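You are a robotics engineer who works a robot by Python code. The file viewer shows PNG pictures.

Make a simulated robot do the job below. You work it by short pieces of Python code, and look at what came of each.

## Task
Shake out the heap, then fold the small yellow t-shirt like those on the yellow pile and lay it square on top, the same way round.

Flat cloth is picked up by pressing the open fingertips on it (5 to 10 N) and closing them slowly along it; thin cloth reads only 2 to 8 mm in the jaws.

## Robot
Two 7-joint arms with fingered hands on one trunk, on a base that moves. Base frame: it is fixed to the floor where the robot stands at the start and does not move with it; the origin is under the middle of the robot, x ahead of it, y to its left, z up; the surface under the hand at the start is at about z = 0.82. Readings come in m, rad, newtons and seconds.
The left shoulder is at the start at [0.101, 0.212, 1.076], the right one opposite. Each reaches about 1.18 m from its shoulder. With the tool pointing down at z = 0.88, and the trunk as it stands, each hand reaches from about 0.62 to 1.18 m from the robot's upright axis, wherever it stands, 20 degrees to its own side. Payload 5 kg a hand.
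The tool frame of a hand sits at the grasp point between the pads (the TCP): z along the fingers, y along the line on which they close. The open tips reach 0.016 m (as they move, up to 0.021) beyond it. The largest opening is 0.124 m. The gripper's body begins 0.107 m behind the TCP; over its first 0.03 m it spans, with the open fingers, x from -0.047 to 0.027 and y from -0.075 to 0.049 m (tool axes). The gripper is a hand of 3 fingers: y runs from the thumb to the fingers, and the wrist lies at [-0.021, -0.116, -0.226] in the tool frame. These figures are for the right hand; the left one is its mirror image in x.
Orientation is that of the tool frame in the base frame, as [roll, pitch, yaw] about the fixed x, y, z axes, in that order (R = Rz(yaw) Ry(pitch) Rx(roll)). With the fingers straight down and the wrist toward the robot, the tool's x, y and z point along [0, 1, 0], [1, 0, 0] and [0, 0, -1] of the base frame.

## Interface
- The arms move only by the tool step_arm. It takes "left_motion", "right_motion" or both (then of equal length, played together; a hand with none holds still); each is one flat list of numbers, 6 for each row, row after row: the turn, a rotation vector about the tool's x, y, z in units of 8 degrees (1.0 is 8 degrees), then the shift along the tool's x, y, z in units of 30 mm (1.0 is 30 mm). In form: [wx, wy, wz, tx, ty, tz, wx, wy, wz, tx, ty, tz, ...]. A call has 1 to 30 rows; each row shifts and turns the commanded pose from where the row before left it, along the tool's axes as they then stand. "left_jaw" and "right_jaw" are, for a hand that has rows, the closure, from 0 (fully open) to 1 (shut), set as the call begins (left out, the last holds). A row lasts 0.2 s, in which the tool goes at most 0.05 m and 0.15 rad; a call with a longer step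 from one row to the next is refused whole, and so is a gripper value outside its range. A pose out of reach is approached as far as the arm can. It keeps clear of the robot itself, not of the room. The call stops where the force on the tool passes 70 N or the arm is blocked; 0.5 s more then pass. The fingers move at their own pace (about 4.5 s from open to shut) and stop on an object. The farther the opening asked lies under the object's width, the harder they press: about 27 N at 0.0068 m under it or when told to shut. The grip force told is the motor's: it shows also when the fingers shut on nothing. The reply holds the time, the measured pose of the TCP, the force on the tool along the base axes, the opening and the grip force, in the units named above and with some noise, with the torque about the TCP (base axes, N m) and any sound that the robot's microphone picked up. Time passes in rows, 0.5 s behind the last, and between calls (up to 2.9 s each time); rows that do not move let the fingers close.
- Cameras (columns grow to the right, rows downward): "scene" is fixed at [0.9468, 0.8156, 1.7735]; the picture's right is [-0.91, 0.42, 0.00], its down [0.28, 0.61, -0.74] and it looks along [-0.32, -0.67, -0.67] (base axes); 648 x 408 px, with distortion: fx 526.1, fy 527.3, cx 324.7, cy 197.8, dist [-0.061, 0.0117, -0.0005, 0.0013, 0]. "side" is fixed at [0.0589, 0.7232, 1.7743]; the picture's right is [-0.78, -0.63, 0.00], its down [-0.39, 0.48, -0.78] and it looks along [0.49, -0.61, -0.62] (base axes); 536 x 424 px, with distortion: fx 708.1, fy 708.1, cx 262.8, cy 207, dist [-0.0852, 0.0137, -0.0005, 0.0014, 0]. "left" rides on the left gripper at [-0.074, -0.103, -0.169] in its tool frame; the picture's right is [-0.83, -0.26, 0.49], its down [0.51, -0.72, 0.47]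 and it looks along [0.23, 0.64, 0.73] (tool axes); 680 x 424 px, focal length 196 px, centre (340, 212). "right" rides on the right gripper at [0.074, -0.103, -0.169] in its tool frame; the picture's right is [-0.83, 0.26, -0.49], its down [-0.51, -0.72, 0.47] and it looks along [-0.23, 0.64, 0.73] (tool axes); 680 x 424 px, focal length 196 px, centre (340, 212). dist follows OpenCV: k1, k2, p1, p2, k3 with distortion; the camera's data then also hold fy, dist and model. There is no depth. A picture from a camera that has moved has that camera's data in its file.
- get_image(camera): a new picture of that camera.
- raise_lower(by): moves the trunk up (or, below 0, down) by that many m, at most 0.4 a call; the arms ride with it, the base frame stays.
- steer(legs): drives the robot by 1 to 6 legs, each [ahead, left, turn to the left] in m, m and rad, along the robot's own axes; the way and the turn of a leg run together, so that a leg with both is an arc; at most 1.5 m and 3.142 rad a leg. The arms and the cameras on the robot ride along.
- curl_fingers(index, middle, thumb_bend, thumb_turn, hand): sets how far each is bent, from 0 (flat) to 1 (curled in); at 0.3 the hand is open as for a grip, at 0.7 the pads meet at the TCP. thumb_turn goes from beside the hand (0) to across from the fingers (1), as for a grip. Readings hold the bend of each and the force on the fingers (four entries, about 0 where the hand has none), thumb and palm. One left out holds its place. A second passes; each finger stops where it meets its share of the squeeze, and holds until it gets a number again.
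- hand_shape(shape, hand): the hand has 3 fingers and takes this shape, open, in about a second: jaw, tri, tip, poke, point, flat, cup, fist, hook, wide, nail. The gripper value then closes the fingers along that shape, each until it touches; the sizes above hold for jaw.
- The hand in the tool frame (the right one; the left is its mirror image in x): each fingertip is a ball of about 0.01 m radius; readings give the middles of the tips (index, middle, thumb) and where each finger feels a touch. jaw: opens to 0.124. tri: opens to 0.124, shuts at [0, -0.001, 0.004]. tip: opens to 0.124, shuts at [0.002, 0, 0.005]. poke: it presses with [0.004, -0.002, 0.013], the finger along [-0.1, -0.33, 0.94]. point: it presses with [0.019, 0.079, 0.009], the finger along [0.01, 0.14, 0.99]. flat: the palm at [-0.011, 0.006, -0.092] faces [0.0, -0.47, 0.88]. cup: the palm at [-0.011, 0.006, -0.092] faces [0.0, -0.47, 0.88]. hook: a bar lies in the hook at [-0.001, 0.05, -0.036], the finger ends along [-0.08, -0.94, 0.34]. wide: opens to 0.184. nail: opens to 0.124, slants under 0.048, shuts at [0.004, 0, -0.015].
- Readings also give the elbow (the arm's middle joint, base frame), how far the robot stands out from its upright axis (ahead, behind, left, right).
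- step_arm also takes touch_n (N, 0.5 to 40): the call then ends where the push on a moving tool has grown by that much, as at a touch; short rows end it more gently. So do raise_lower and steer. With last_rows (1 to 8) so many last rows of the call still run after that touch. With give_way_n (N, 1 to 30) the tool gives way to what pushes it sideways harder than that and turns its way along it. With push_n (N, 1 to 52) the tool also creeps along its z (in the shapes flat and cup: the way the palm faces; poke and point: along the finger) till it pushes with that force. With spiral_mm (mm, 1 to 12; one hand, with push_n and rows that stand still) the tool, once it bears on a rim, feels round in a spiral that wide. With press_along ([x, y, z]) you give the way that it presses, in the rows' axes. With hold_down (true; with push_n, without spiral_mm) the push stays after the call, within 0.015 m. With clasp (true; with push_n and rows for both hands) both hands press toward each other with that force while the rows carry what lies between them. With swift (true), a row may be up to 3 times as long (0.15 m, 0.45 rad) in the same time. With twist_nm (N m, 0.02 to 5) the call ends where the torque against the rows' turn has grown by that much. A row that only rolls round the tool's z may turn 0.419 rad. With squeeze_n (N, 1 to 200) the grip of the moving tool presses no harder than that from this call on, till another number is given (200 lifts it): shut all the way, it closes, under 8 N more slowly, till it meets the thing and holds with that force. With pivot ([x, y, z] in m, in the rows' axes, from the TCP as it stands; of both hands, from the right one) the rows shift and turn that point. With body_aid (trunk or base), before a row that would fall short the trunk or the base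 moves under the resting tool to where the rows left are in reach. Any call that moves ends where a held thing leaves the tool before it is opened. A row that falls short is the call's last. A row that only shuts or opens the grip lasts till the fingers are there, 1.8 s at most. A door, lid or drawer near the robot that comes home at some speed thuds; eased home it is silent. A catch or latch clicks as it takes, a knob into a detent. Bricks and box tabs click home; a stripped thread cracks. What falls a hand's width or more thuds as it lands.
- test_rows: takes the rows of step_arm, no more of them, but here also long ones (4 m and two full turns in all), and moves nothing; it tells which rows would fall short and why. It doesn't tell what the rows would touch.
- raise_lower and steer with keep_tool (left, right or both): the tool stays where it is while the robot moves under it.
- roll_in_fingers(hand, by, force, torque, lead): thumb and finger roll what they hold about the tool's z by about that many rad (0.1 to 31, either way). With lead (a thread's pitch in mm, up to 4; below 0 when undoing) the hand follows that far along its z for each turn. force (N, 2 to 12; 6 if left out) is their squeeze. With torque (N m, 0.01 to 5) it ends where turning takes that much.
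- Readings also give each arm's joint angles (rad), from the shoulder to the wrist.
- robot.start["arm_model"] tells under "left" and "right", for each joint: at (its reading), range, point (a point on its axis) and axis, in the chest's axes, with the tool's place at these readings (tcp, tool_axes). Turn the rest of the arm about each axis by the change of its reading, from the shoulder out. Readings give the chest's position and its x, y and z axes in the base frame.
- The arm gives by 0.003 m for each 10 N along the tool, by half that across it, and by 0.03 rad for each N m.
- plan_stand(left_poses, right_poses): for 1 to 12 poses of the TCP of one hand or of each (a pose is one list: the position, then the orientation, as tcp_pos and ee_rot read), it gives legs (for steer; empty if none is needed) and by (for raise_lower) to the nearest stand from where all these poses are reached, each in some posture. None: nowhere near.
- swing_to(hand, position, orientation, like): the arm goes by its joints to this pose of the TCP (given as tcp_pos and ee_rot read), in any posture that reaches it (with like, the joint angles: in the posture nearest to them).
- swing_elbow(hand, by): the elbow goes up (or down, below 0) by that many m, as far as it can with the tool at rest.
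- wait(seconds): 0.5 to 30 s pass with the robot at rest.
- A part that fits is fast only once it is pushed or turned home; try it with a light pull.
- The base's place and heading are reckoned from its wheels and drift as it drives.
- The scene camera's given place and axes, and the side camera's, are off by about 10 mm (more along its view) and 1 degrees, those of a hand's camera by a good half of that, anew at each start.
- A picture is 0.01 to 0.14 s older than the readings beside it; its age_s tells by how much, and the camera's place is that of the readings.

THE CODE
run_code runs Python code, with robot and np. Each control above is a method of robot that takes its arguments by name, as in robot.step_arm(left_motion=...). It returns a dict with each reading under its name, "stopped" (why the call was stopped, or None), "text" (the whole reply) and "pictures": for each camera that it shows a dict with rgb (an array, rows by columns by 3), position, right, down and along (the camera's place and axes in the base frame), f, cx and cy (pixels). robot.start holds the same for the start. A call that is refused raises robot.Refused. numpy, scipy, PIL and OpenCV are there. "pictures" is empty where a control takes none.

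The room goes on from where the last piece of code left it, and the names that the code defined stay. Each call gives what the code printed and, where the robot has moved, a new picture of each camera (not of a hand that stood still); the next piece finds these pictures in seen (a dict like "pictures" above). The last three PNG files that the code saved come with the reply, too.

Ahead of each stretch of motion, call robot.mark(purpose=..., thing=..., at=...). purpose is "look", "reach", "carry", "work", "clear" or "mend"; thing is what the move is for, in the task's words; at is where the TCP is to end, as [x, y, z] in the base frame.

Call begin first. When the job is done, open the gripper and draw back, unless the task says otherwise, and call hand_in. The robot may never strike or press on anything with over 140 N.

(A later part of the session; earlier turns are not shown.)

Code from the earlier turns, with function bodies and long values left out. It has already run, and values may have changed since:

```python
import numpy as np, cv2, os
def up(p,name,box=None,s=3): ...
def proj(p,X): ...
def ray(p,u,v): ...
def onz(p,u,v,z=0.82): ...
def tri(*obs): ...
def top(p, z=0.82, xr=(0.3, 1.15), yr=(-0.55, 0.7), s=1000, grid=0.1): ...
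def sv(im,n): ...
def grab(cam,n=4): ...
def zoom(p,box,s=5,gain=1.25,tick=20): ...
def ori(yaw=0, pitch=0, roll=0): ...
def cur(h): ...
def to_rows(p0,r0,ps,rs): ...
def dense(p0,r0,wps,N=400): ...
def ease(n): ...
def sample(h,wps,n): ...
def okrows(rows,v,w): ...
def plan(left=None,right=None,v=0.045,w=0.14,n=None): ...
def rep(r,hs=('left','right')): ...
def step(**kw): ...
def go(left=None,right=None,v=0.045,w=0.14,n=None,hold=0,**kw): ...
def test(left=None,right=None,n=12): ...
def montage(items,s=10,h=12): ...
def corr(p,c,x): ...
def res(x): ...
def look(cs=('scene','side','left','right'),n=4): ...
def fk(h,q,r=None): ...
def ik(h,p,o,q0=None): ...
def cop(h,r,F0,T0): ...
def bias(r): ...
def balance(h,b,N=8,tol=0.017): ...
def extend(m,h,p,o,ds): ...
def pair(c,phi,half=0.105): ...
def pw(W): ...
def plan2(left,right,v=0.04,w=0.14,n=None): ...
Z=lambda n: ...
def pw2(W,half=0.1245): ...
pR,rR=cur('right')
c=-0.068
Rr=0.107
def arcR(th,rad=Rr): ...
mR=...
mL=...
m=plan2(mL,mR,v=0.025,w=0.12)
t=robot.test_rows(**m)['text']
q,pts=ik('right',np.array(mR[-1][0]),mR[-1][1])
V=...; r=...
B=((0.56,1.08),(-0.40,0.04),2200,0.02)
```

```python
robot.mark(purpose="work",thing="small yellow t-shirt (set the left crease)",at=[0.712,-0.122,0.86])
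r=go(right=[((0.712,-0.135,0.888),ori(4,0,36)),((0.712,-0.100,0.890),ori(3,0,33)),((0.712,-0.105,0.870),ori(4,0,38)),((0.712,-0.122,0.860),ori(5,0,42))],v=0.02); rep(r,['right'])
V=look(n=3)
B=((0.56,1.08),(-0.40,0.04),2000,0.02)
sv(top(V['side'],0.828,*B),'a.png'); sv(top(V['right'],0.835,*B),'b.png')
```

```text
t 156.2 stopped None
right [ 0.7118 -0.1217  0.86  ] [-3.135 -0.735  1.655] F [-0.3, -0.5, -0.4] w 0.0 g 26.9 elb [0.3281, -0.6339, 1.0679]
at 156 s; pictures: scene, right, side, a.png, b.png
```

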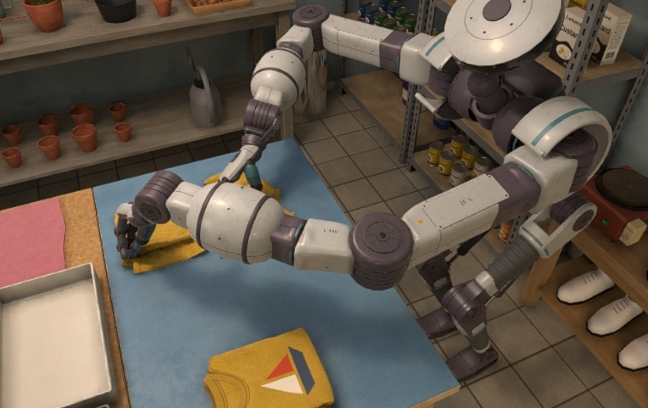

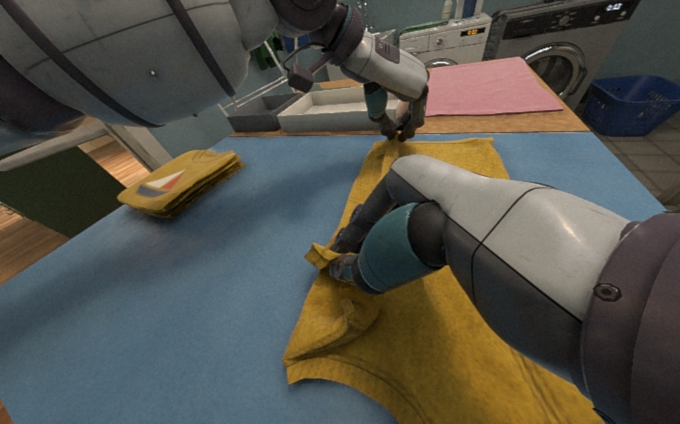

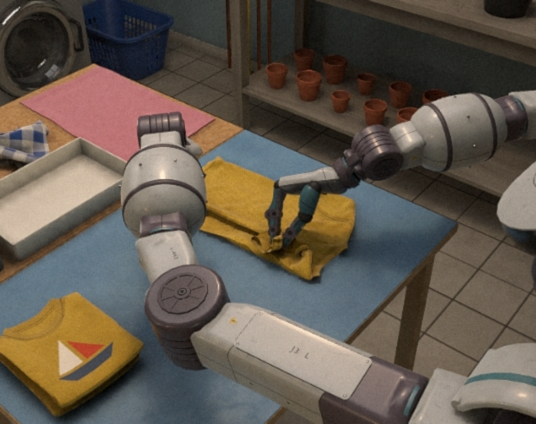

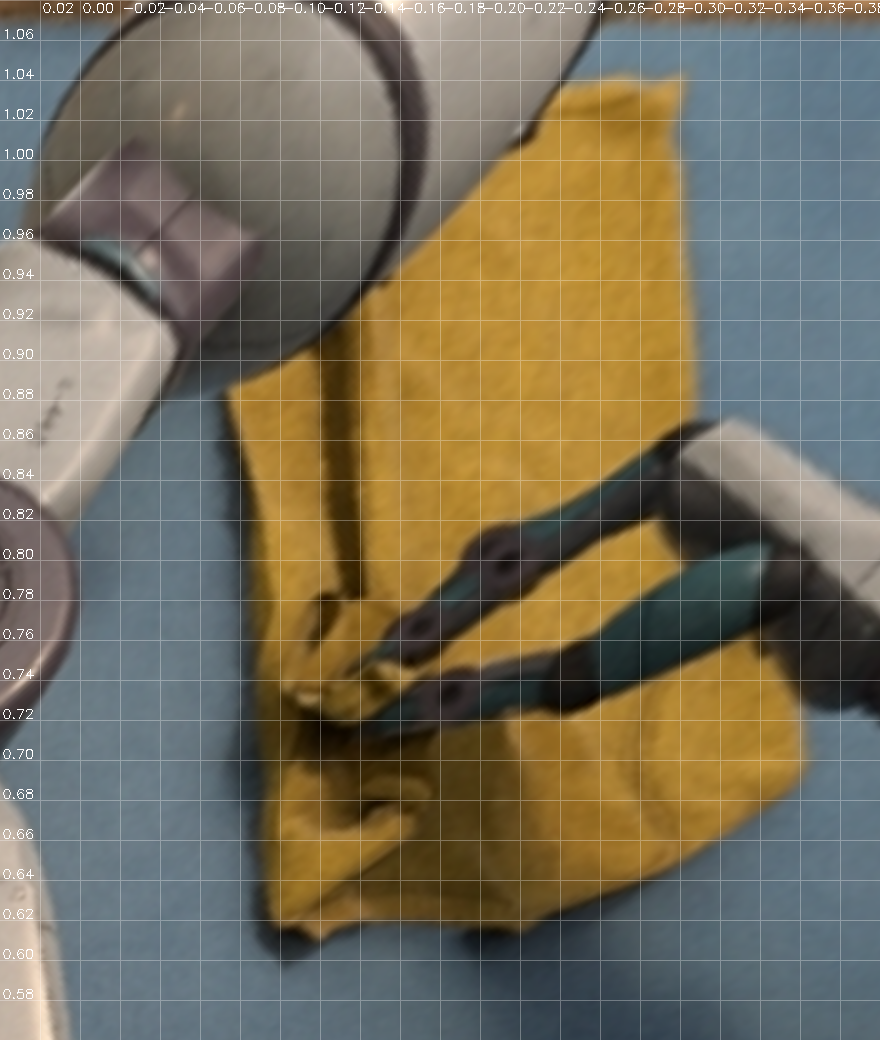

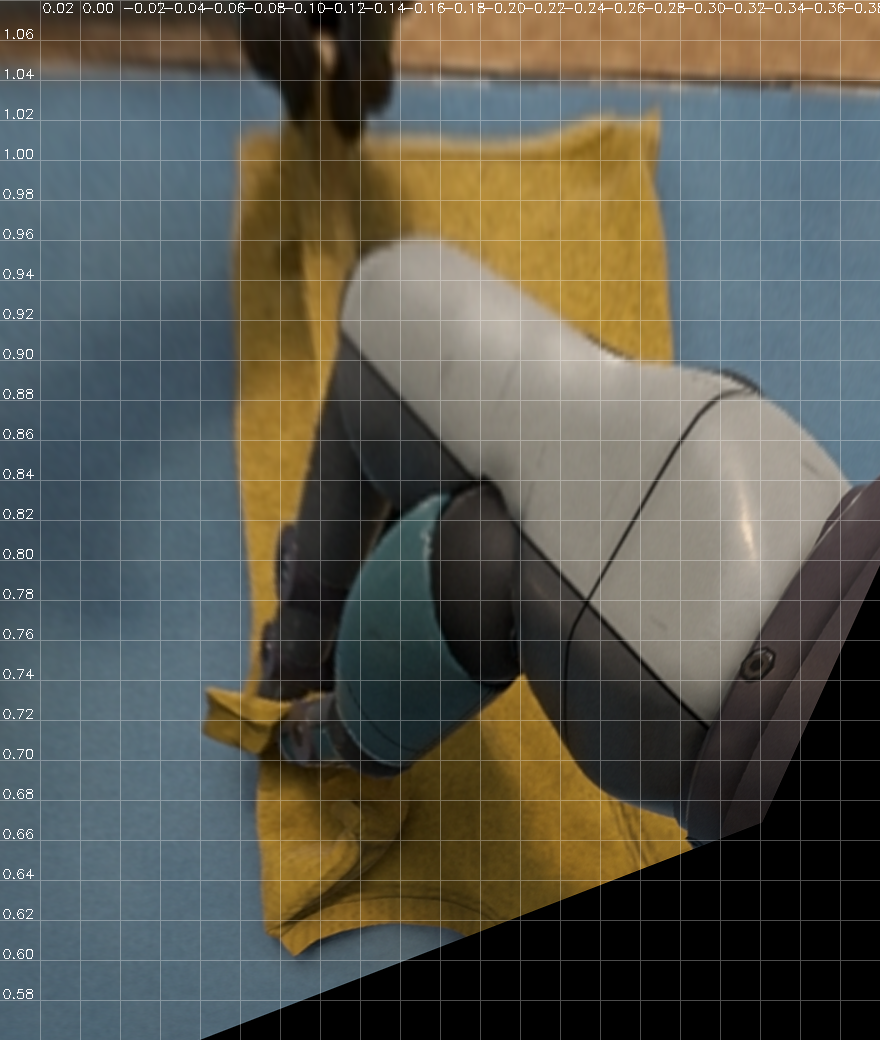

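```python
robot.mark(purpose="mend",thing="small yellow t-shirt (set the left crease)",at=[0.712,-0.124,0.862])
mR=[((0.712,-0.085,0.905),ori(2,0,28)),((0.712,-0.035,0.908),ori(-3,0,15)),((0.712,0.008,0.882),ori(-8,0,5))]
mL=[((1.013,-0.112,0.874),ori(-76,0,22)),((1.012,-0.092,0.888),ori(-78,0,21)),((1.011,-0.070,0.885),ori(-80,0,19))]
r=step(**plan2(mL,mR,v=0.028,w=0.13)); rep(r)
V=look(['side','right'],2)
B=((0.56,1.08),(-0.36,0.08),1400,0.02)
sv(np.hstack([top(V['side'],0.828,*B),top(V['right'],0.828,*B)]),'a.png')
```

```text
t 158.3 stopped None
left [ 1.0103 -0.07    0.8856] [ 3.136 -0.333  0.176] F [0.3, -0.3, -1.5] w 0.0 g 26.6 elb [0.5749, 0.2829, 1.0439]
right [0.7116 0.008  0.8813] [ 3.134 -0.084  1.435] F [-0.1, -0.2, -0.5] w 0.0 g 27.1 elb [0.5111, -0.4501, 1.1487]
at 159 s; pictures: scene, right, left, side, a.png
```

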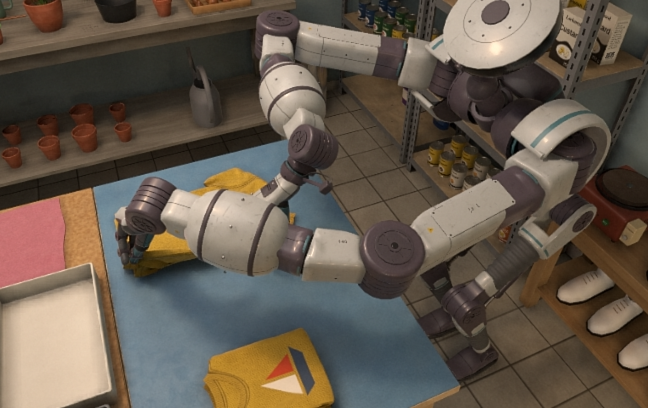

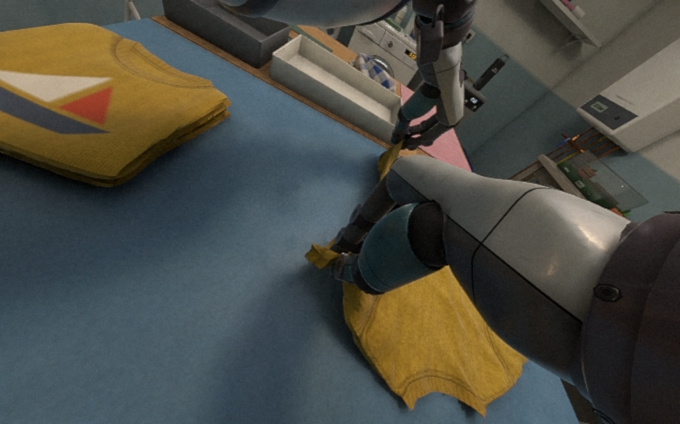

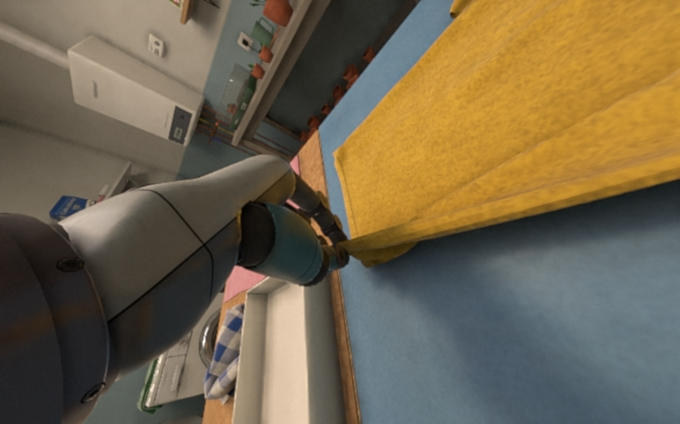

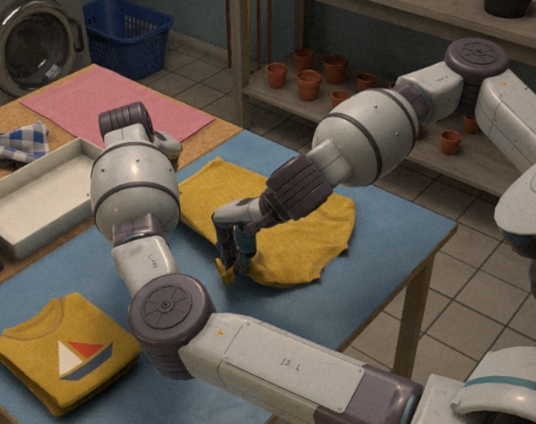

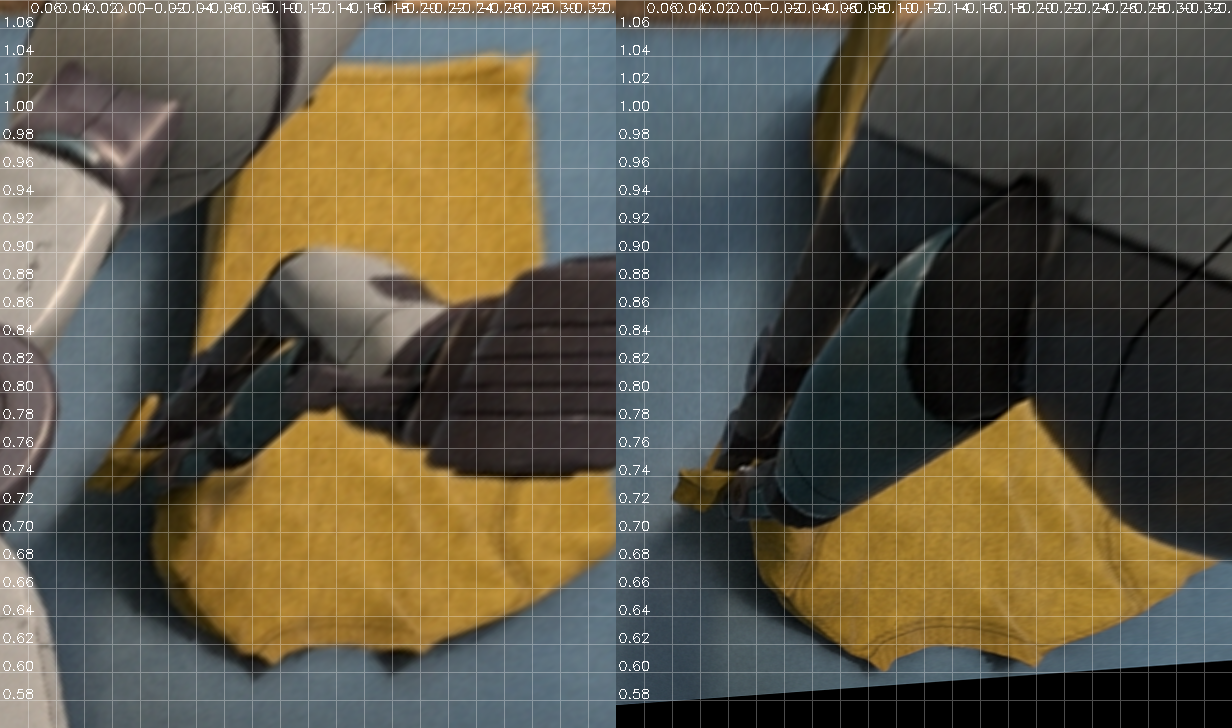

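```python
robot.mark(purpose="work",thing="small yellow t-shirt (fold the left side in)",at=[0.712,-0.118,0.864])
mR=[((0.712,-0.030,0.903),ori(-4,0,14)),((0.712,-0.068,0.906),ori(0,0,25)),((0.712,-0.100,0.890),ori(3,0,35)),((0.712,-0.118,0.864),ori(5,0,43))]
mL=[((1.012,-0.082,0.890),ori(-79,0,20)),((1.013,-0.098,0.889),ori(-77,0,22)),((1.013,-0.116,0.874),ori(-76,0,23)),((1.013,-0.120,0.851),ori(-75,0,23))]
r=step(**plan2(mL,mR,v=0.022,w=0.12)); rep(r)
V=look(n=3)
B=((0.56,1.08),(-0.36,0.0),1900,0.02)
def top2(p,z,xr,yr,s,g=0.02,lab=0.04):
    im=top(p,z,xr,yr,s,0); ov=im.copy()
    for x in np.arange(np.ceil(xr[0]/g)*g,xr[1],g):
        k=int(round((xr[1]-x)*s)); cv2.line(ov,(0,k),(im.shape[1],k),(255,255,255),1)
    for y in np.arange(np.ceil(yr[0]/g)*g,yr[1],g):
        k=int(round((yr[1]-y)*s)); cv2.line(ov,(k,0),(k,im.shape[0]),(255,255,255),1)
    im=cv2.addWeighted(im,0.78,ov,0.22,0)
    for x in np.arange(np.ceil(xr[0]/lab)*lab,xr[1],lab): cv2.putText(im,'%.2f'%x,(1,int(round((xr[1]-x)*s))+4),0,0.42,(255,255,255),1)
    for y in np.arange(np.ceil(yr[0]/lab)*lab,yr[1],lab): cv2.putText(im,'%.2f'%y,(int(round((yr[1]-y)*s))-22,12),0,0.42,(255,255,255),1)
    return im
sv(np.hstack([top2(V['side'],0.828,*B[:3]),top2(V['right'],0.835,*B[:3])]),'a.png')
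sv(np.hstack([top2(V['scene'],0.828,*B[:3]),top2(V['left'],0.830,*B[:3])]),'b.png')
```

```text
t 160.9 stopped None
left [ 1.0132 -0.1204  0.8504] [-3.14  -0.405  0.26 ] F [0.3, 0.0, -1.0] w 0.0 g 26.9 elb [0.577, 0.256, 1.035]
right [ 0.7115 -0.1186  0.8642] [-3.135 -0.754  1.655] F [-0.3, -0.2, -0.1] w 0.0 g 26.8 elb [0.3282, -0.634, 1.0598]
at 161 s; pictures: scene, right, left, side, a.png, b.png
```

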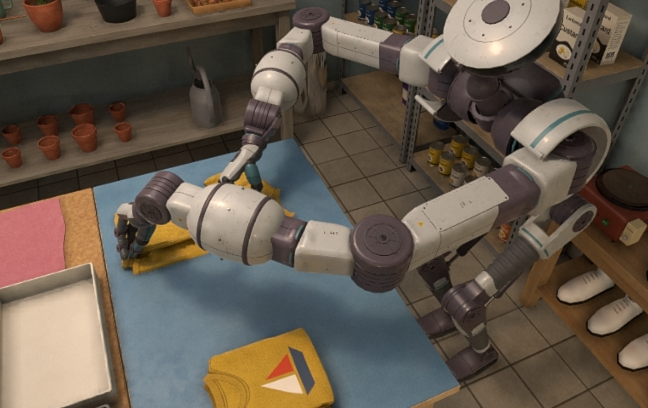

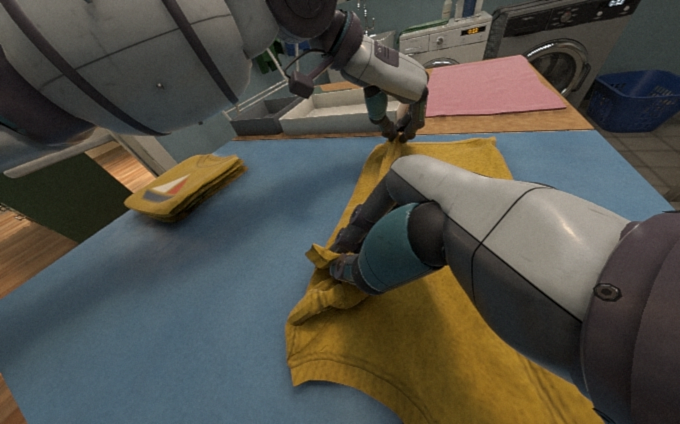

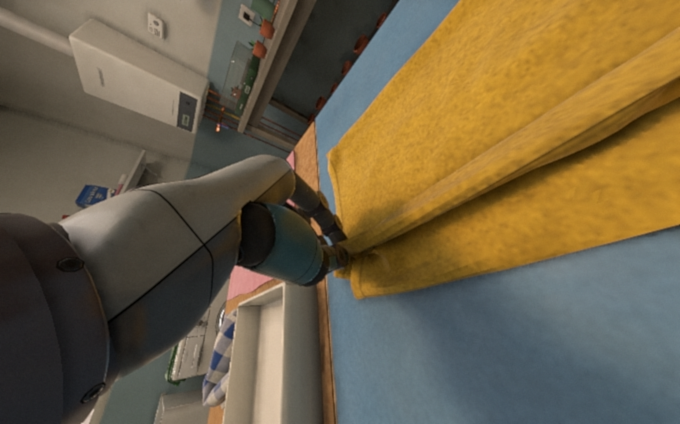

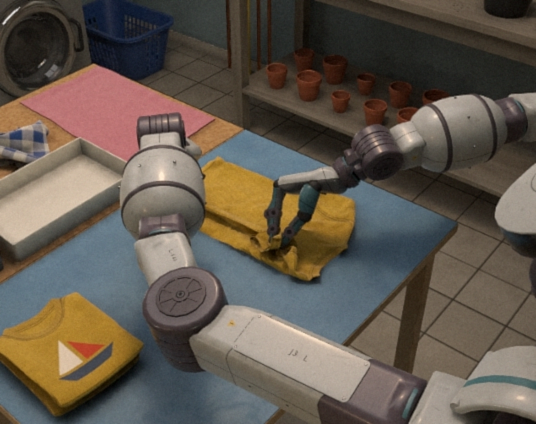

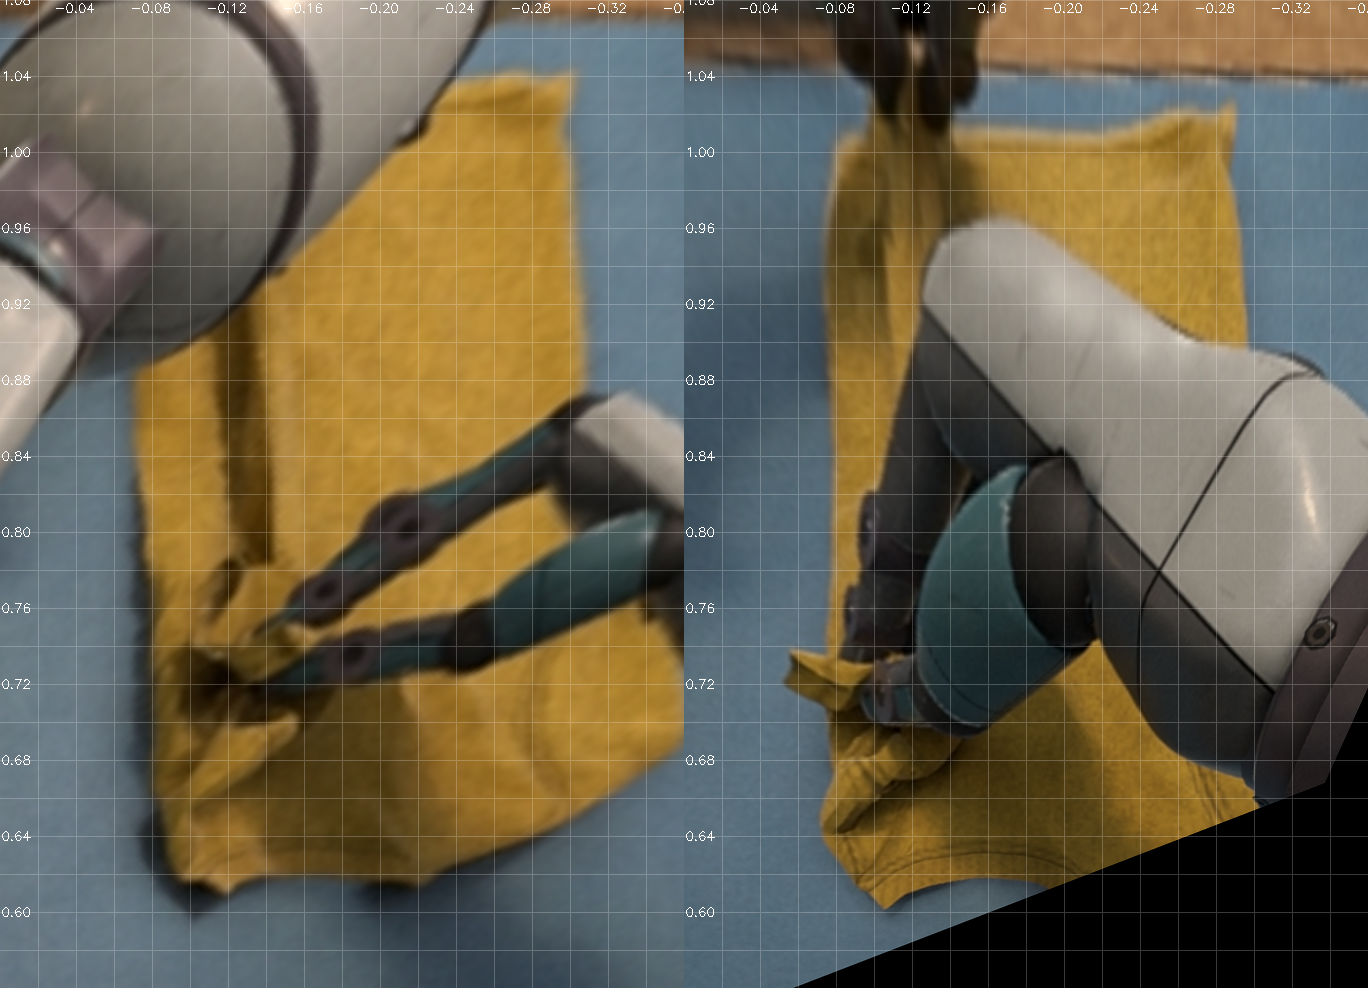

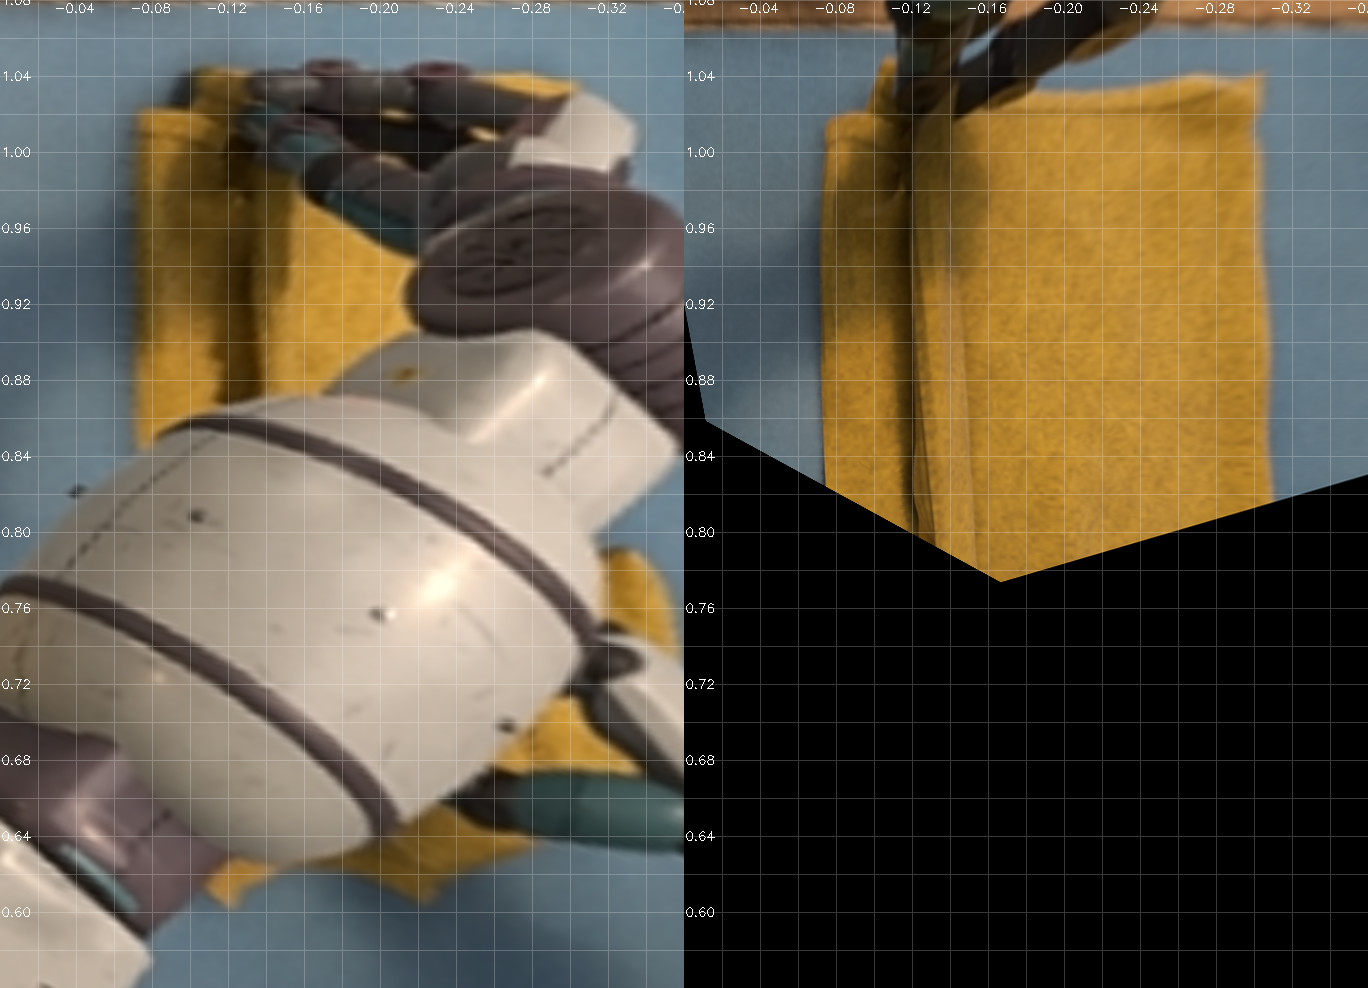

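```python
robot.mark(purpose="clear",thing="small yellow t-shirt (left flap)",at=[0.71,-0.25,0.94])
pL,rL=cur('left'); pR,rR=cur('right')
m=plan2([(pL+[-0.003,-0.012,-0.002],rL)],[(pR+[0,-0.012,0.002],ori(5,0,55))],n=5)
print(robot.test_rows(**m)['text'][:100])
r=step(**m,left_jaw=0.72,right_jaw=0.72); rep(r)
pL,rL=cur('left'); pR,rR=cur('right')
m=plan2([(pL+[-0.006,-0.022,0.0],ori(-70,0,25)),(pL+[-0.012,-0.026,0.025],ori(-68,0,25)),((0.975,-0.13,0.93),ori(-65,0,15))],
        [(pR+[0,-0.04,-0.003],ori(5,0,52)),(pR+[0,-0.075,0.02],ori(4,0,40)),((0.71,-0.27,0.94),ori(0,0,15))],v=0.03)
t=robot.test_rows(**m)['text']; print(t[:200])
if t.startswith('every'):
    r=step(**m); rep(r)
    V=look(n=3)
    B=((0.56,1.08),(-0.40,-0.02),1800)
    sv(np.hstack([top2(V['side'],0.83,*B),top2(V['right'],0.83,*B)]),'a.png')
    sv(np.hstack([top2(V['scene'],0.83,*B),top2(V['left'],0.83,*B)]),'b.png')
```

```text
every row is in reach
left fingertips at the last pose, as now bent (base frame): [[1.008, -0.151, 0
t 162.5 stopped None
left [ 1.0103 -0.1323  0.8488] [-3.14  -0.403  0.26 ] F [0.6, -0.3, -1.1] w 0.0359 g 0.0 elb [0.5779, 0.249, 1.034]
right [ 0.7121 -0.1309  0.8665] [-3.139 -0.956  1.65 ] F [-0.1, -0.1, -0.2] w 0.0361 g 0.1 elb [0.303, -0.646, 1.046]
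every row is in reach
left fingertips at the last pose, as now bent (base frame): [[0.98, -0.157, 0.923], [1.001, -0.147, 0.93], [0.964, -0.104, 0.927]]
right fingertips at the last pose, as now bent 
t 164.7 stopped None
left [ 0.9754 -0.1293  0.9301] [-3.14  -0.261  0.436] F [0.5, -0.1, -0.8] w 0.0358 g 0.1 elb [0.5781, 0.2629, 1.0809]
right [ 0.71   -0.2697  0.9395] [ 3.136 -0.265  1.572] F [-0.5, 0.2, -0.2] w 0.0361 g 0.0 elb [0.277, -0.657, 1.107]
at 165 s; pictures: scene, right, left, side, a.png, b.png
```

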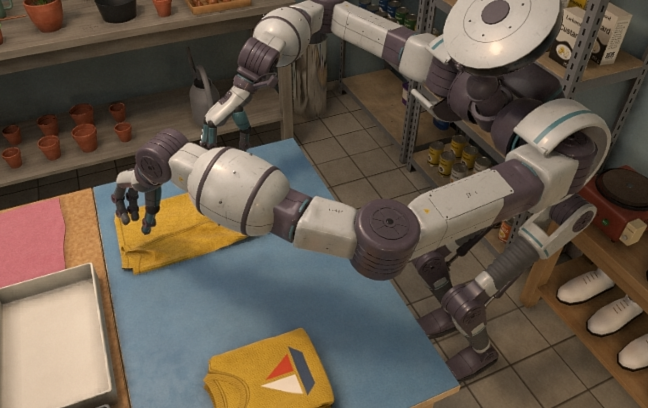

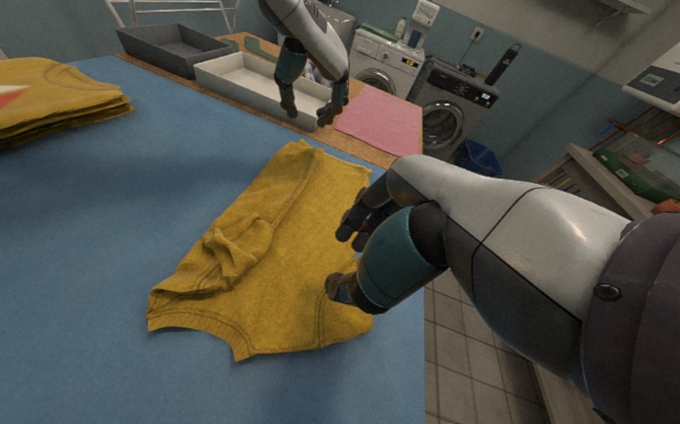

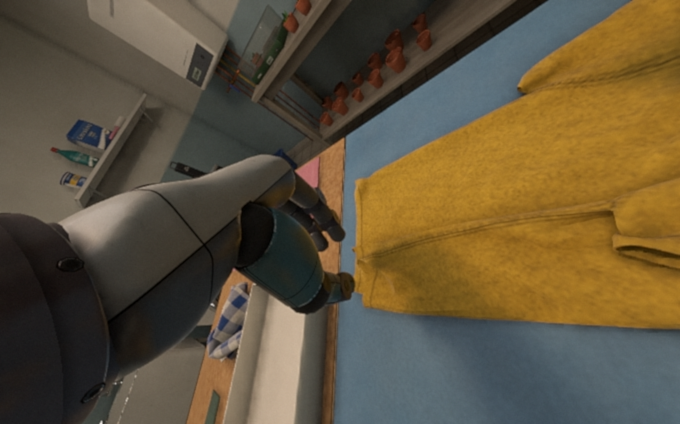

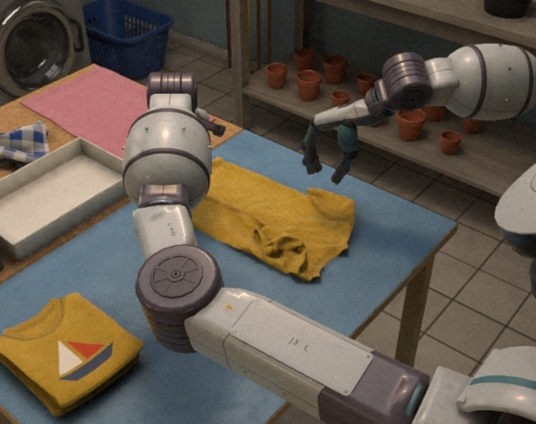

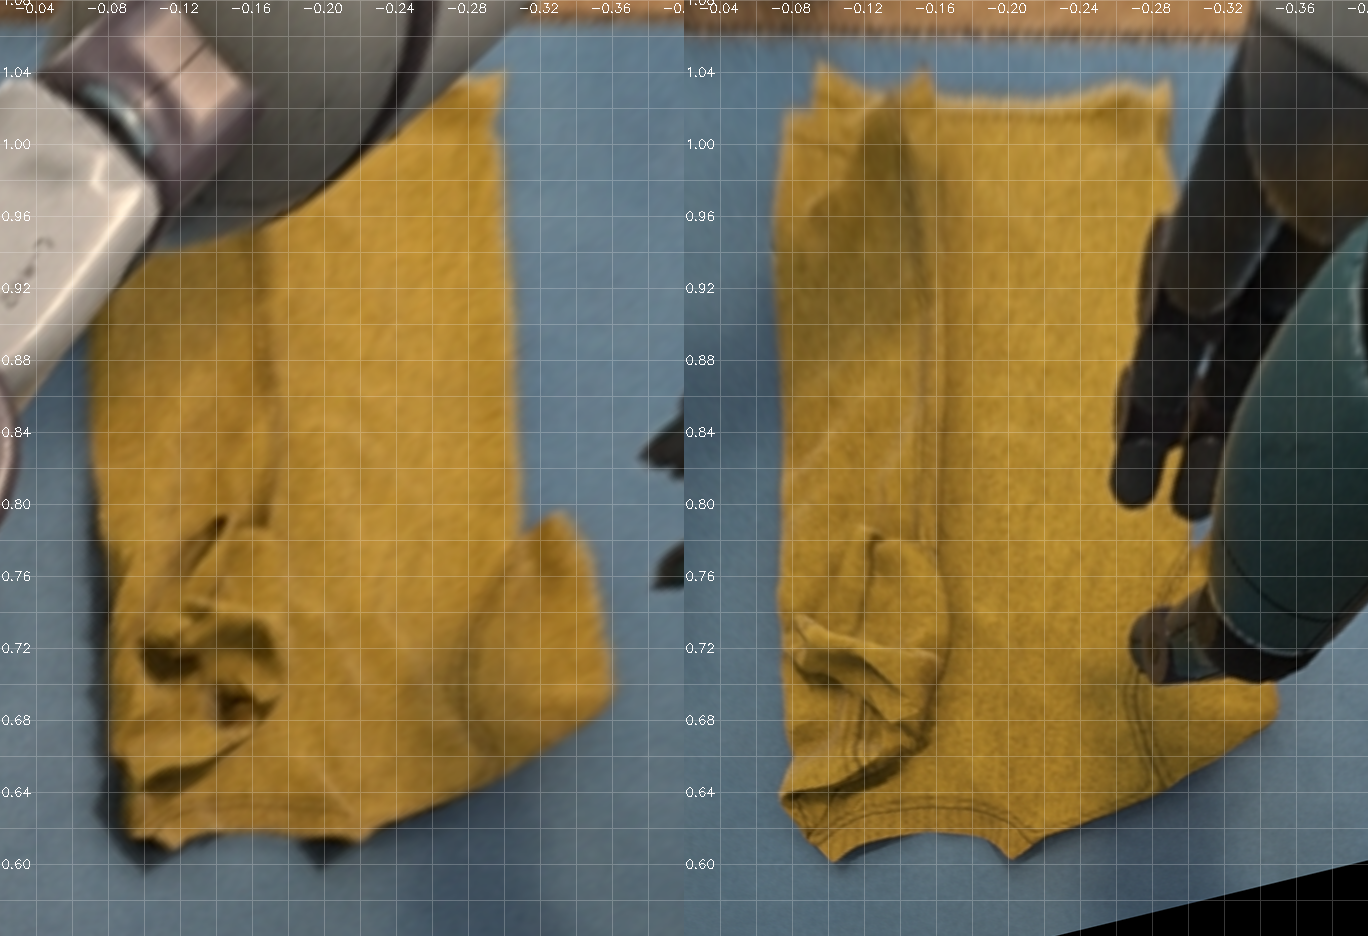

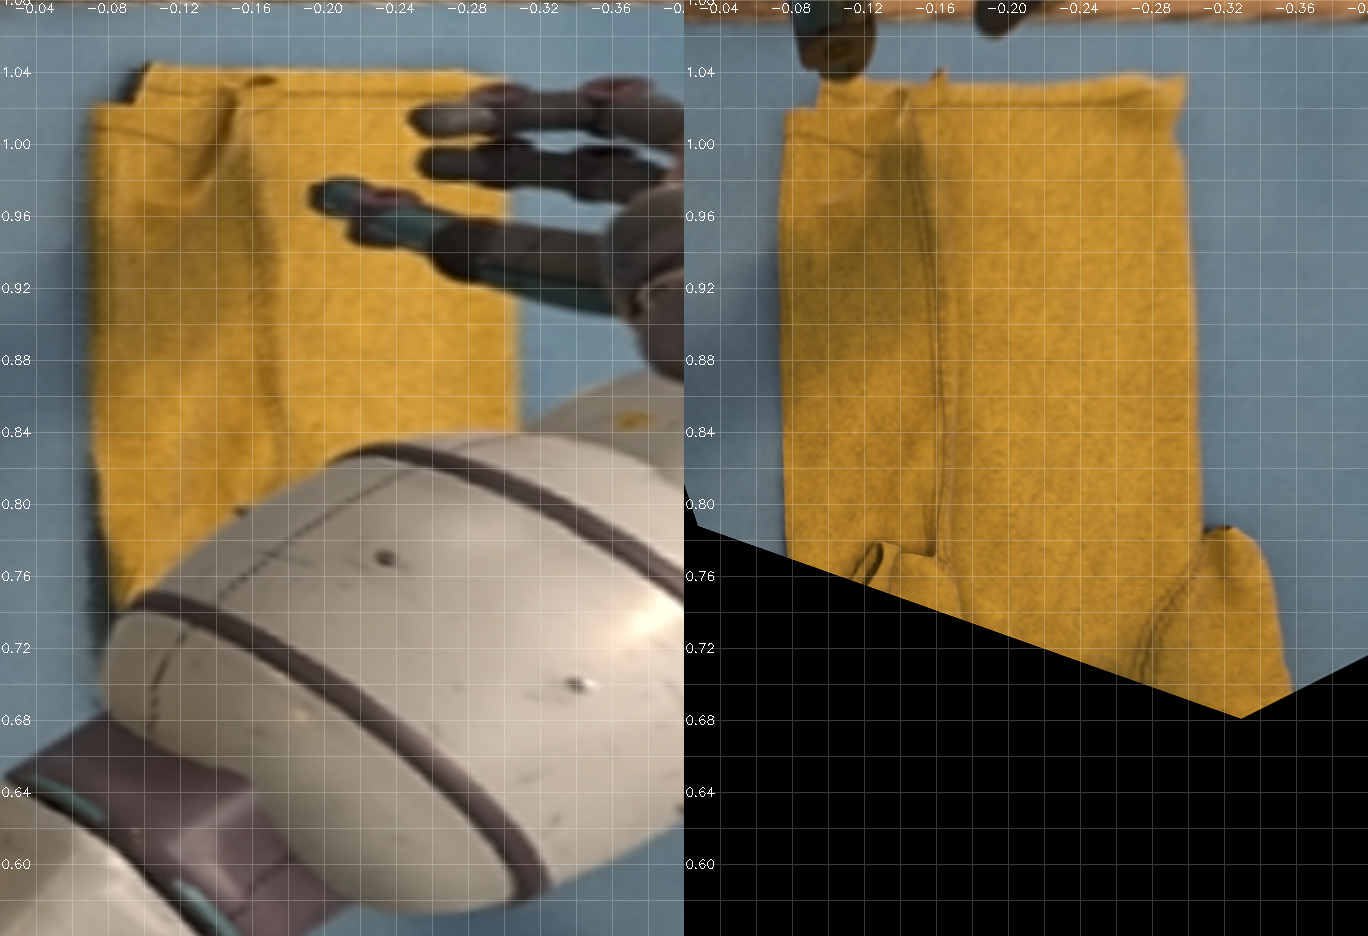

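```python
sv(zoom(V['right'],(135,190,300,370),5,gain=1.5,tick=10),'a.png')
sv(zoom(V['side'],(235,180,365,290),8,gain=1.3,tick=10),'b.png')
print('pot',tri((V['side'],411,112),(V['scene'],83,129)), tri((V['side'],451,133),(V['scene'],123,125)))
for yw in (0,-40,-80):
    print(yw,test(left=[((0.97,-0.25,0.90),ori(yw*0.9)),((0.99,-0.275,0.836),ori(yw))],right=[((0.70,-0.33,0.92),ori(0)),((0.70,-0.335,0.90),ori(0))])[:330])
```

```text
pot (array([ 1.14895355, -1.52529231,  0.35598294]), [array([-0.1,  0.5]), array([-0.1, -0.3])]) (array([ 0.96707217, -1.52090135,  0.33265923]), [array([-0.2,  0.6]), array([-0.1, -0.4])])
0 every row is in reach
left fingertips at the last pose, as now bent (base frame): [[1.017, -0.283, 0.831], [1.017, -0.259, 0.832], [0.962, -0.275, 0.833]]
right fingertips at the last pose, as now bent (base frame): [[0.726, -0.327, 0.896], [0.726, -0.351, 0.896], [0.67, -0.335, 0.898]]
-40 every row is in reach
left fingertips at the last pose, as now bent (base frame): [[1.005, -0.299, 0.831], [1.021, -0.28, 0.832], [0.968, -0.257, 0.833]]
right fingertips at the last pose, as now bent (base frame): [[0.726, -0.327, 0.896], [0.726, -0.351, 0.896], [0.67, -0.335, 0.898]]
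-80 left hand would fall short: row 8, 9, 10, 11, 12 (row 8: the arm is stretched; short by 0.006 m and 0.017 rad; no clear posture reaches the last pose from here; it does with the base 0.1 m ahead and 0.0 to the left and the trunk moved by -0.15; with body_aid the robot looks for a place from which the rows are in reach)
left fing
at 165 s; pictures: scene, side, a.png, b.png
```

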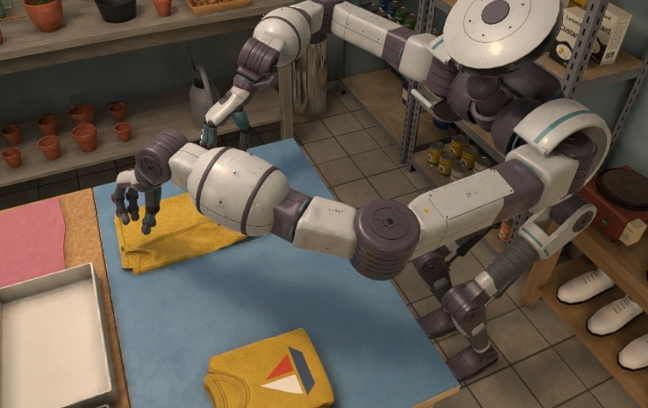

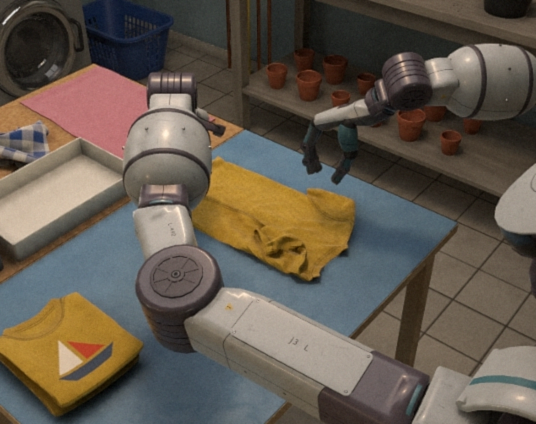

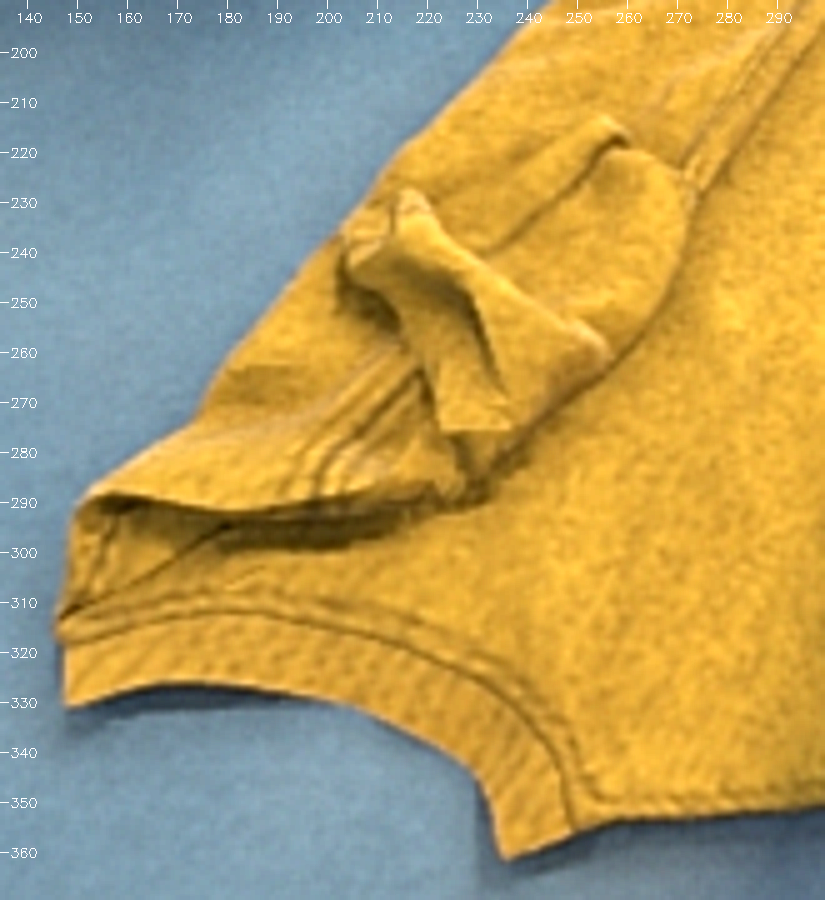

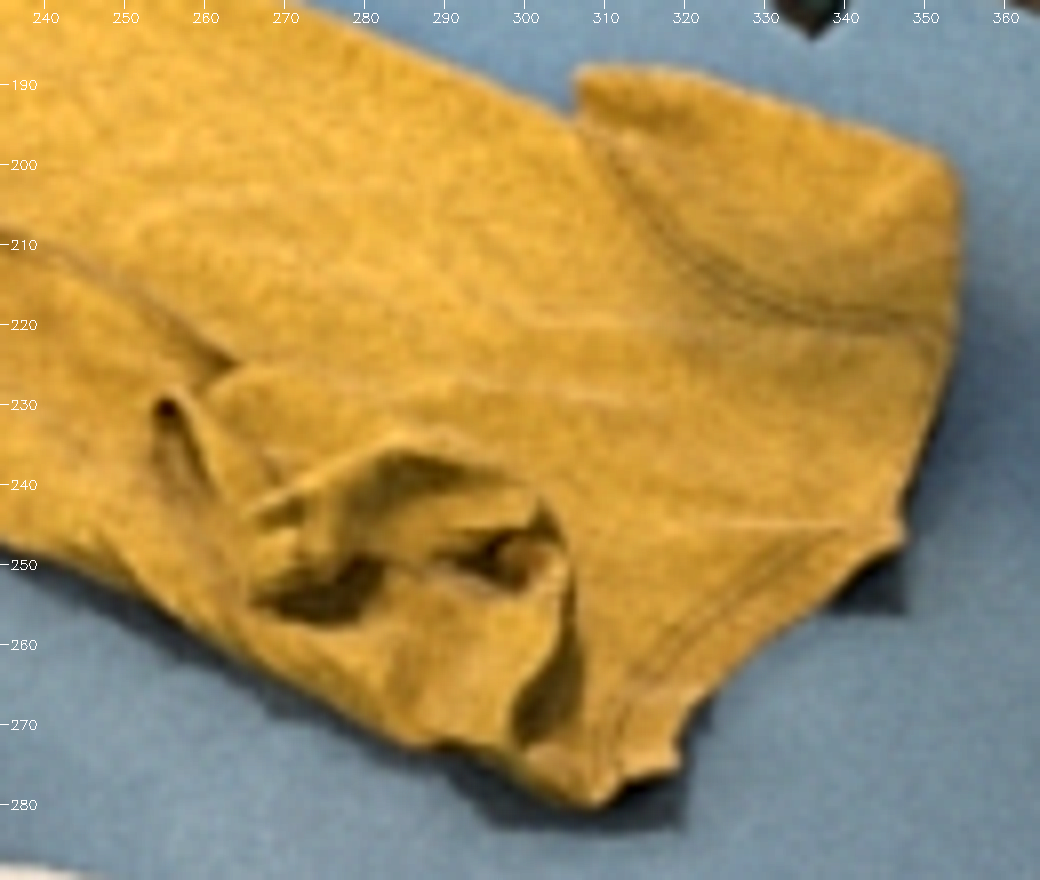

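```python
for nm,a,b in (('cuff ridge tip',(216,228),(265,243)),('cuff near',(203,243),(266,254)),('ridge root',(255,259),(288,233)),('cuff low',(256,213),(255,228)),('collar L',(147.5,330.5),(319,275)),('collar R',(236,361),(347.5,247)),('shoulder fold',(157,289),(299,271)),('armpit R',(368,300),(306,195))):
    X,e=tri((V['right'],*a),(V['side'],*b)); print(nm,np.round(X,3),e)
for yw in (-55,-65):
    print(yw,test(left=[((0.98,-0.26,0.90),ori(yw*0.9)),((1.008,-0.282,0.836),ori(yw))],right=[((0.70,-0.33,0.92),ori(0)),((0.70,-0.335,0.90),ori(0))])[:200])
```

```text
cuff ridge tip [ 0.726 -0.098  0.859] [array([ 0.4, -1.2]), array([0.7, 0.6])]
cuff near [ 0.711 -0.087  0.843] [array([ 1.3, -4.2]), array([2.4, 1.8])]
ridge root [ 0.714 -0.162  0.847] [array([ 0.9, -4. ]), array([2.3, 1.5])]
cuff low [ 0.777 -0.127  0.852] [array([ 0.3, -1. ]), array([0.6, 0.6])]
collar L [ 0.602 -0.107  0.841] [array([ 0.2, -0.6]), array([0.3, 0.1])]
collar R [ 0.603 -0.205  0.846] [array([-0.,  0.]), array([0. , 0.1])]
shoulder fold [ 0.637 -0.088  0.846] [array([-0.2,  0.6]), array([-0.3, -0.1])]
armpit R [ 0.756 -0.329  0.819] [array([ -4. , -22.5]), array([15. ,  4.4])]
-55 left hand would fall short: row 10, 11, 12 (row 10: the arm is stretched; short by 0.003 m and 0.0 rad; the last pose is in reach with the trunk moved by -0.1 m; with body_aid the robot looks for a pl
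-65 left hand would fall short: row 9, 10, 11, 12 (row 9: the arm is stretched; short by 0.009 m and 0.017 rad; the last pose is in reach with the trunk moved by -0.2 m; with body_aid the robot looks for
at 165 s; pictures: scene, side
```

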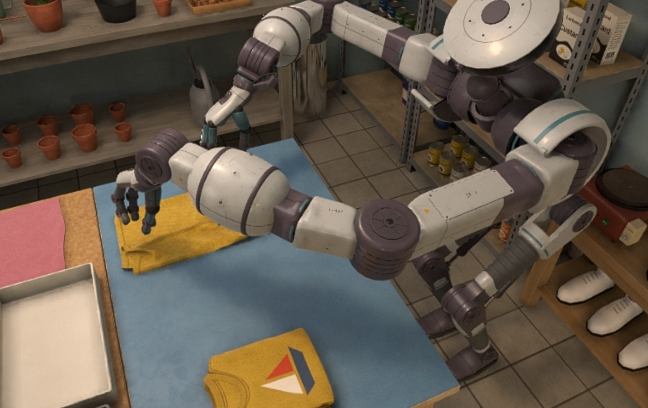

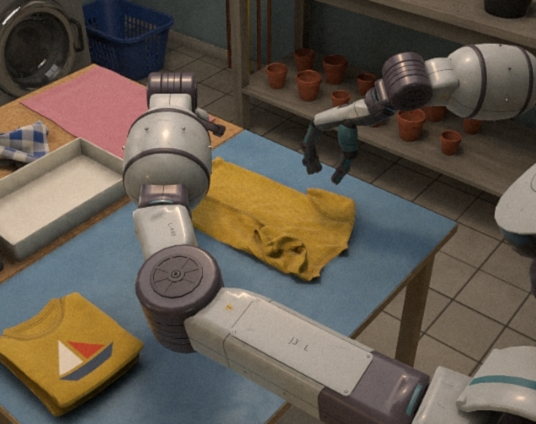

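```python
print(test(left=[((0.98,-0.26,0.90),ori(-48)),((0.995,-0.285,0.832),ori(-50))],right=[((0.70,-0.33,0.92),ori(0)),((0.70,-0.335,0.90),ori(0))])[:200])
robot.mark(purpose="work",thing="small yellow t-shirt (smooth the left sleeve flat)",at=[0.728,-0.235,0.849])
m=plan(right=[((0.728,-0.12,0.915),ori(0,0,0)),((0.733,-0.058,0.885),ori(0,0,-5)),((0.733,-0.060,0.857),ori(0,0,-5))],v=0.04)
t=robot.test_rows(**m)['text']; print(t[:200])
r=step(**m,right_jaw=0.88); rep(r,['right']); print(r['right_fingertips'])
V=look(['right','side'],2); sv(zoom(V['right'],(240,190,420,380),5,gain=1.5),'a.png'); sv(zoom(V['side'],(215,180,345,290),7,gain=1.3,tick=10),'b.png')
```

```text
every row is in reach
left fingertips at the last pose, as now bent (base frame): [[1.006, -0.311, 0.826], [1.024, -0.296, 0.828], [0.977, -0.264, 0.829]]
right fingertips at the last pose, as now ben
every row is in reach
right fingertips at the last pose, as now bent (base frame): [[0.759, -0.052, 0.851], [0.759, -0.076, 0.853], [0.703, -0.06, 0.854]]
t 167.6 stopped None
right [ 0.7321 -0.0598  0.8568] [-3.136  0.089  1.573] F [-0.4, 0.3, -0.2] w 0.0141 g 0.0 elb [0.4919, -0.483, 1.1351]
[[0.0082, 0.0173, 0.0052], [-0.0156, 0.0165, 0.0042], [-0.0004, -0.018, 0.004]]
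at 168 s; pictures: scene, right, side, a.png, b.png
```

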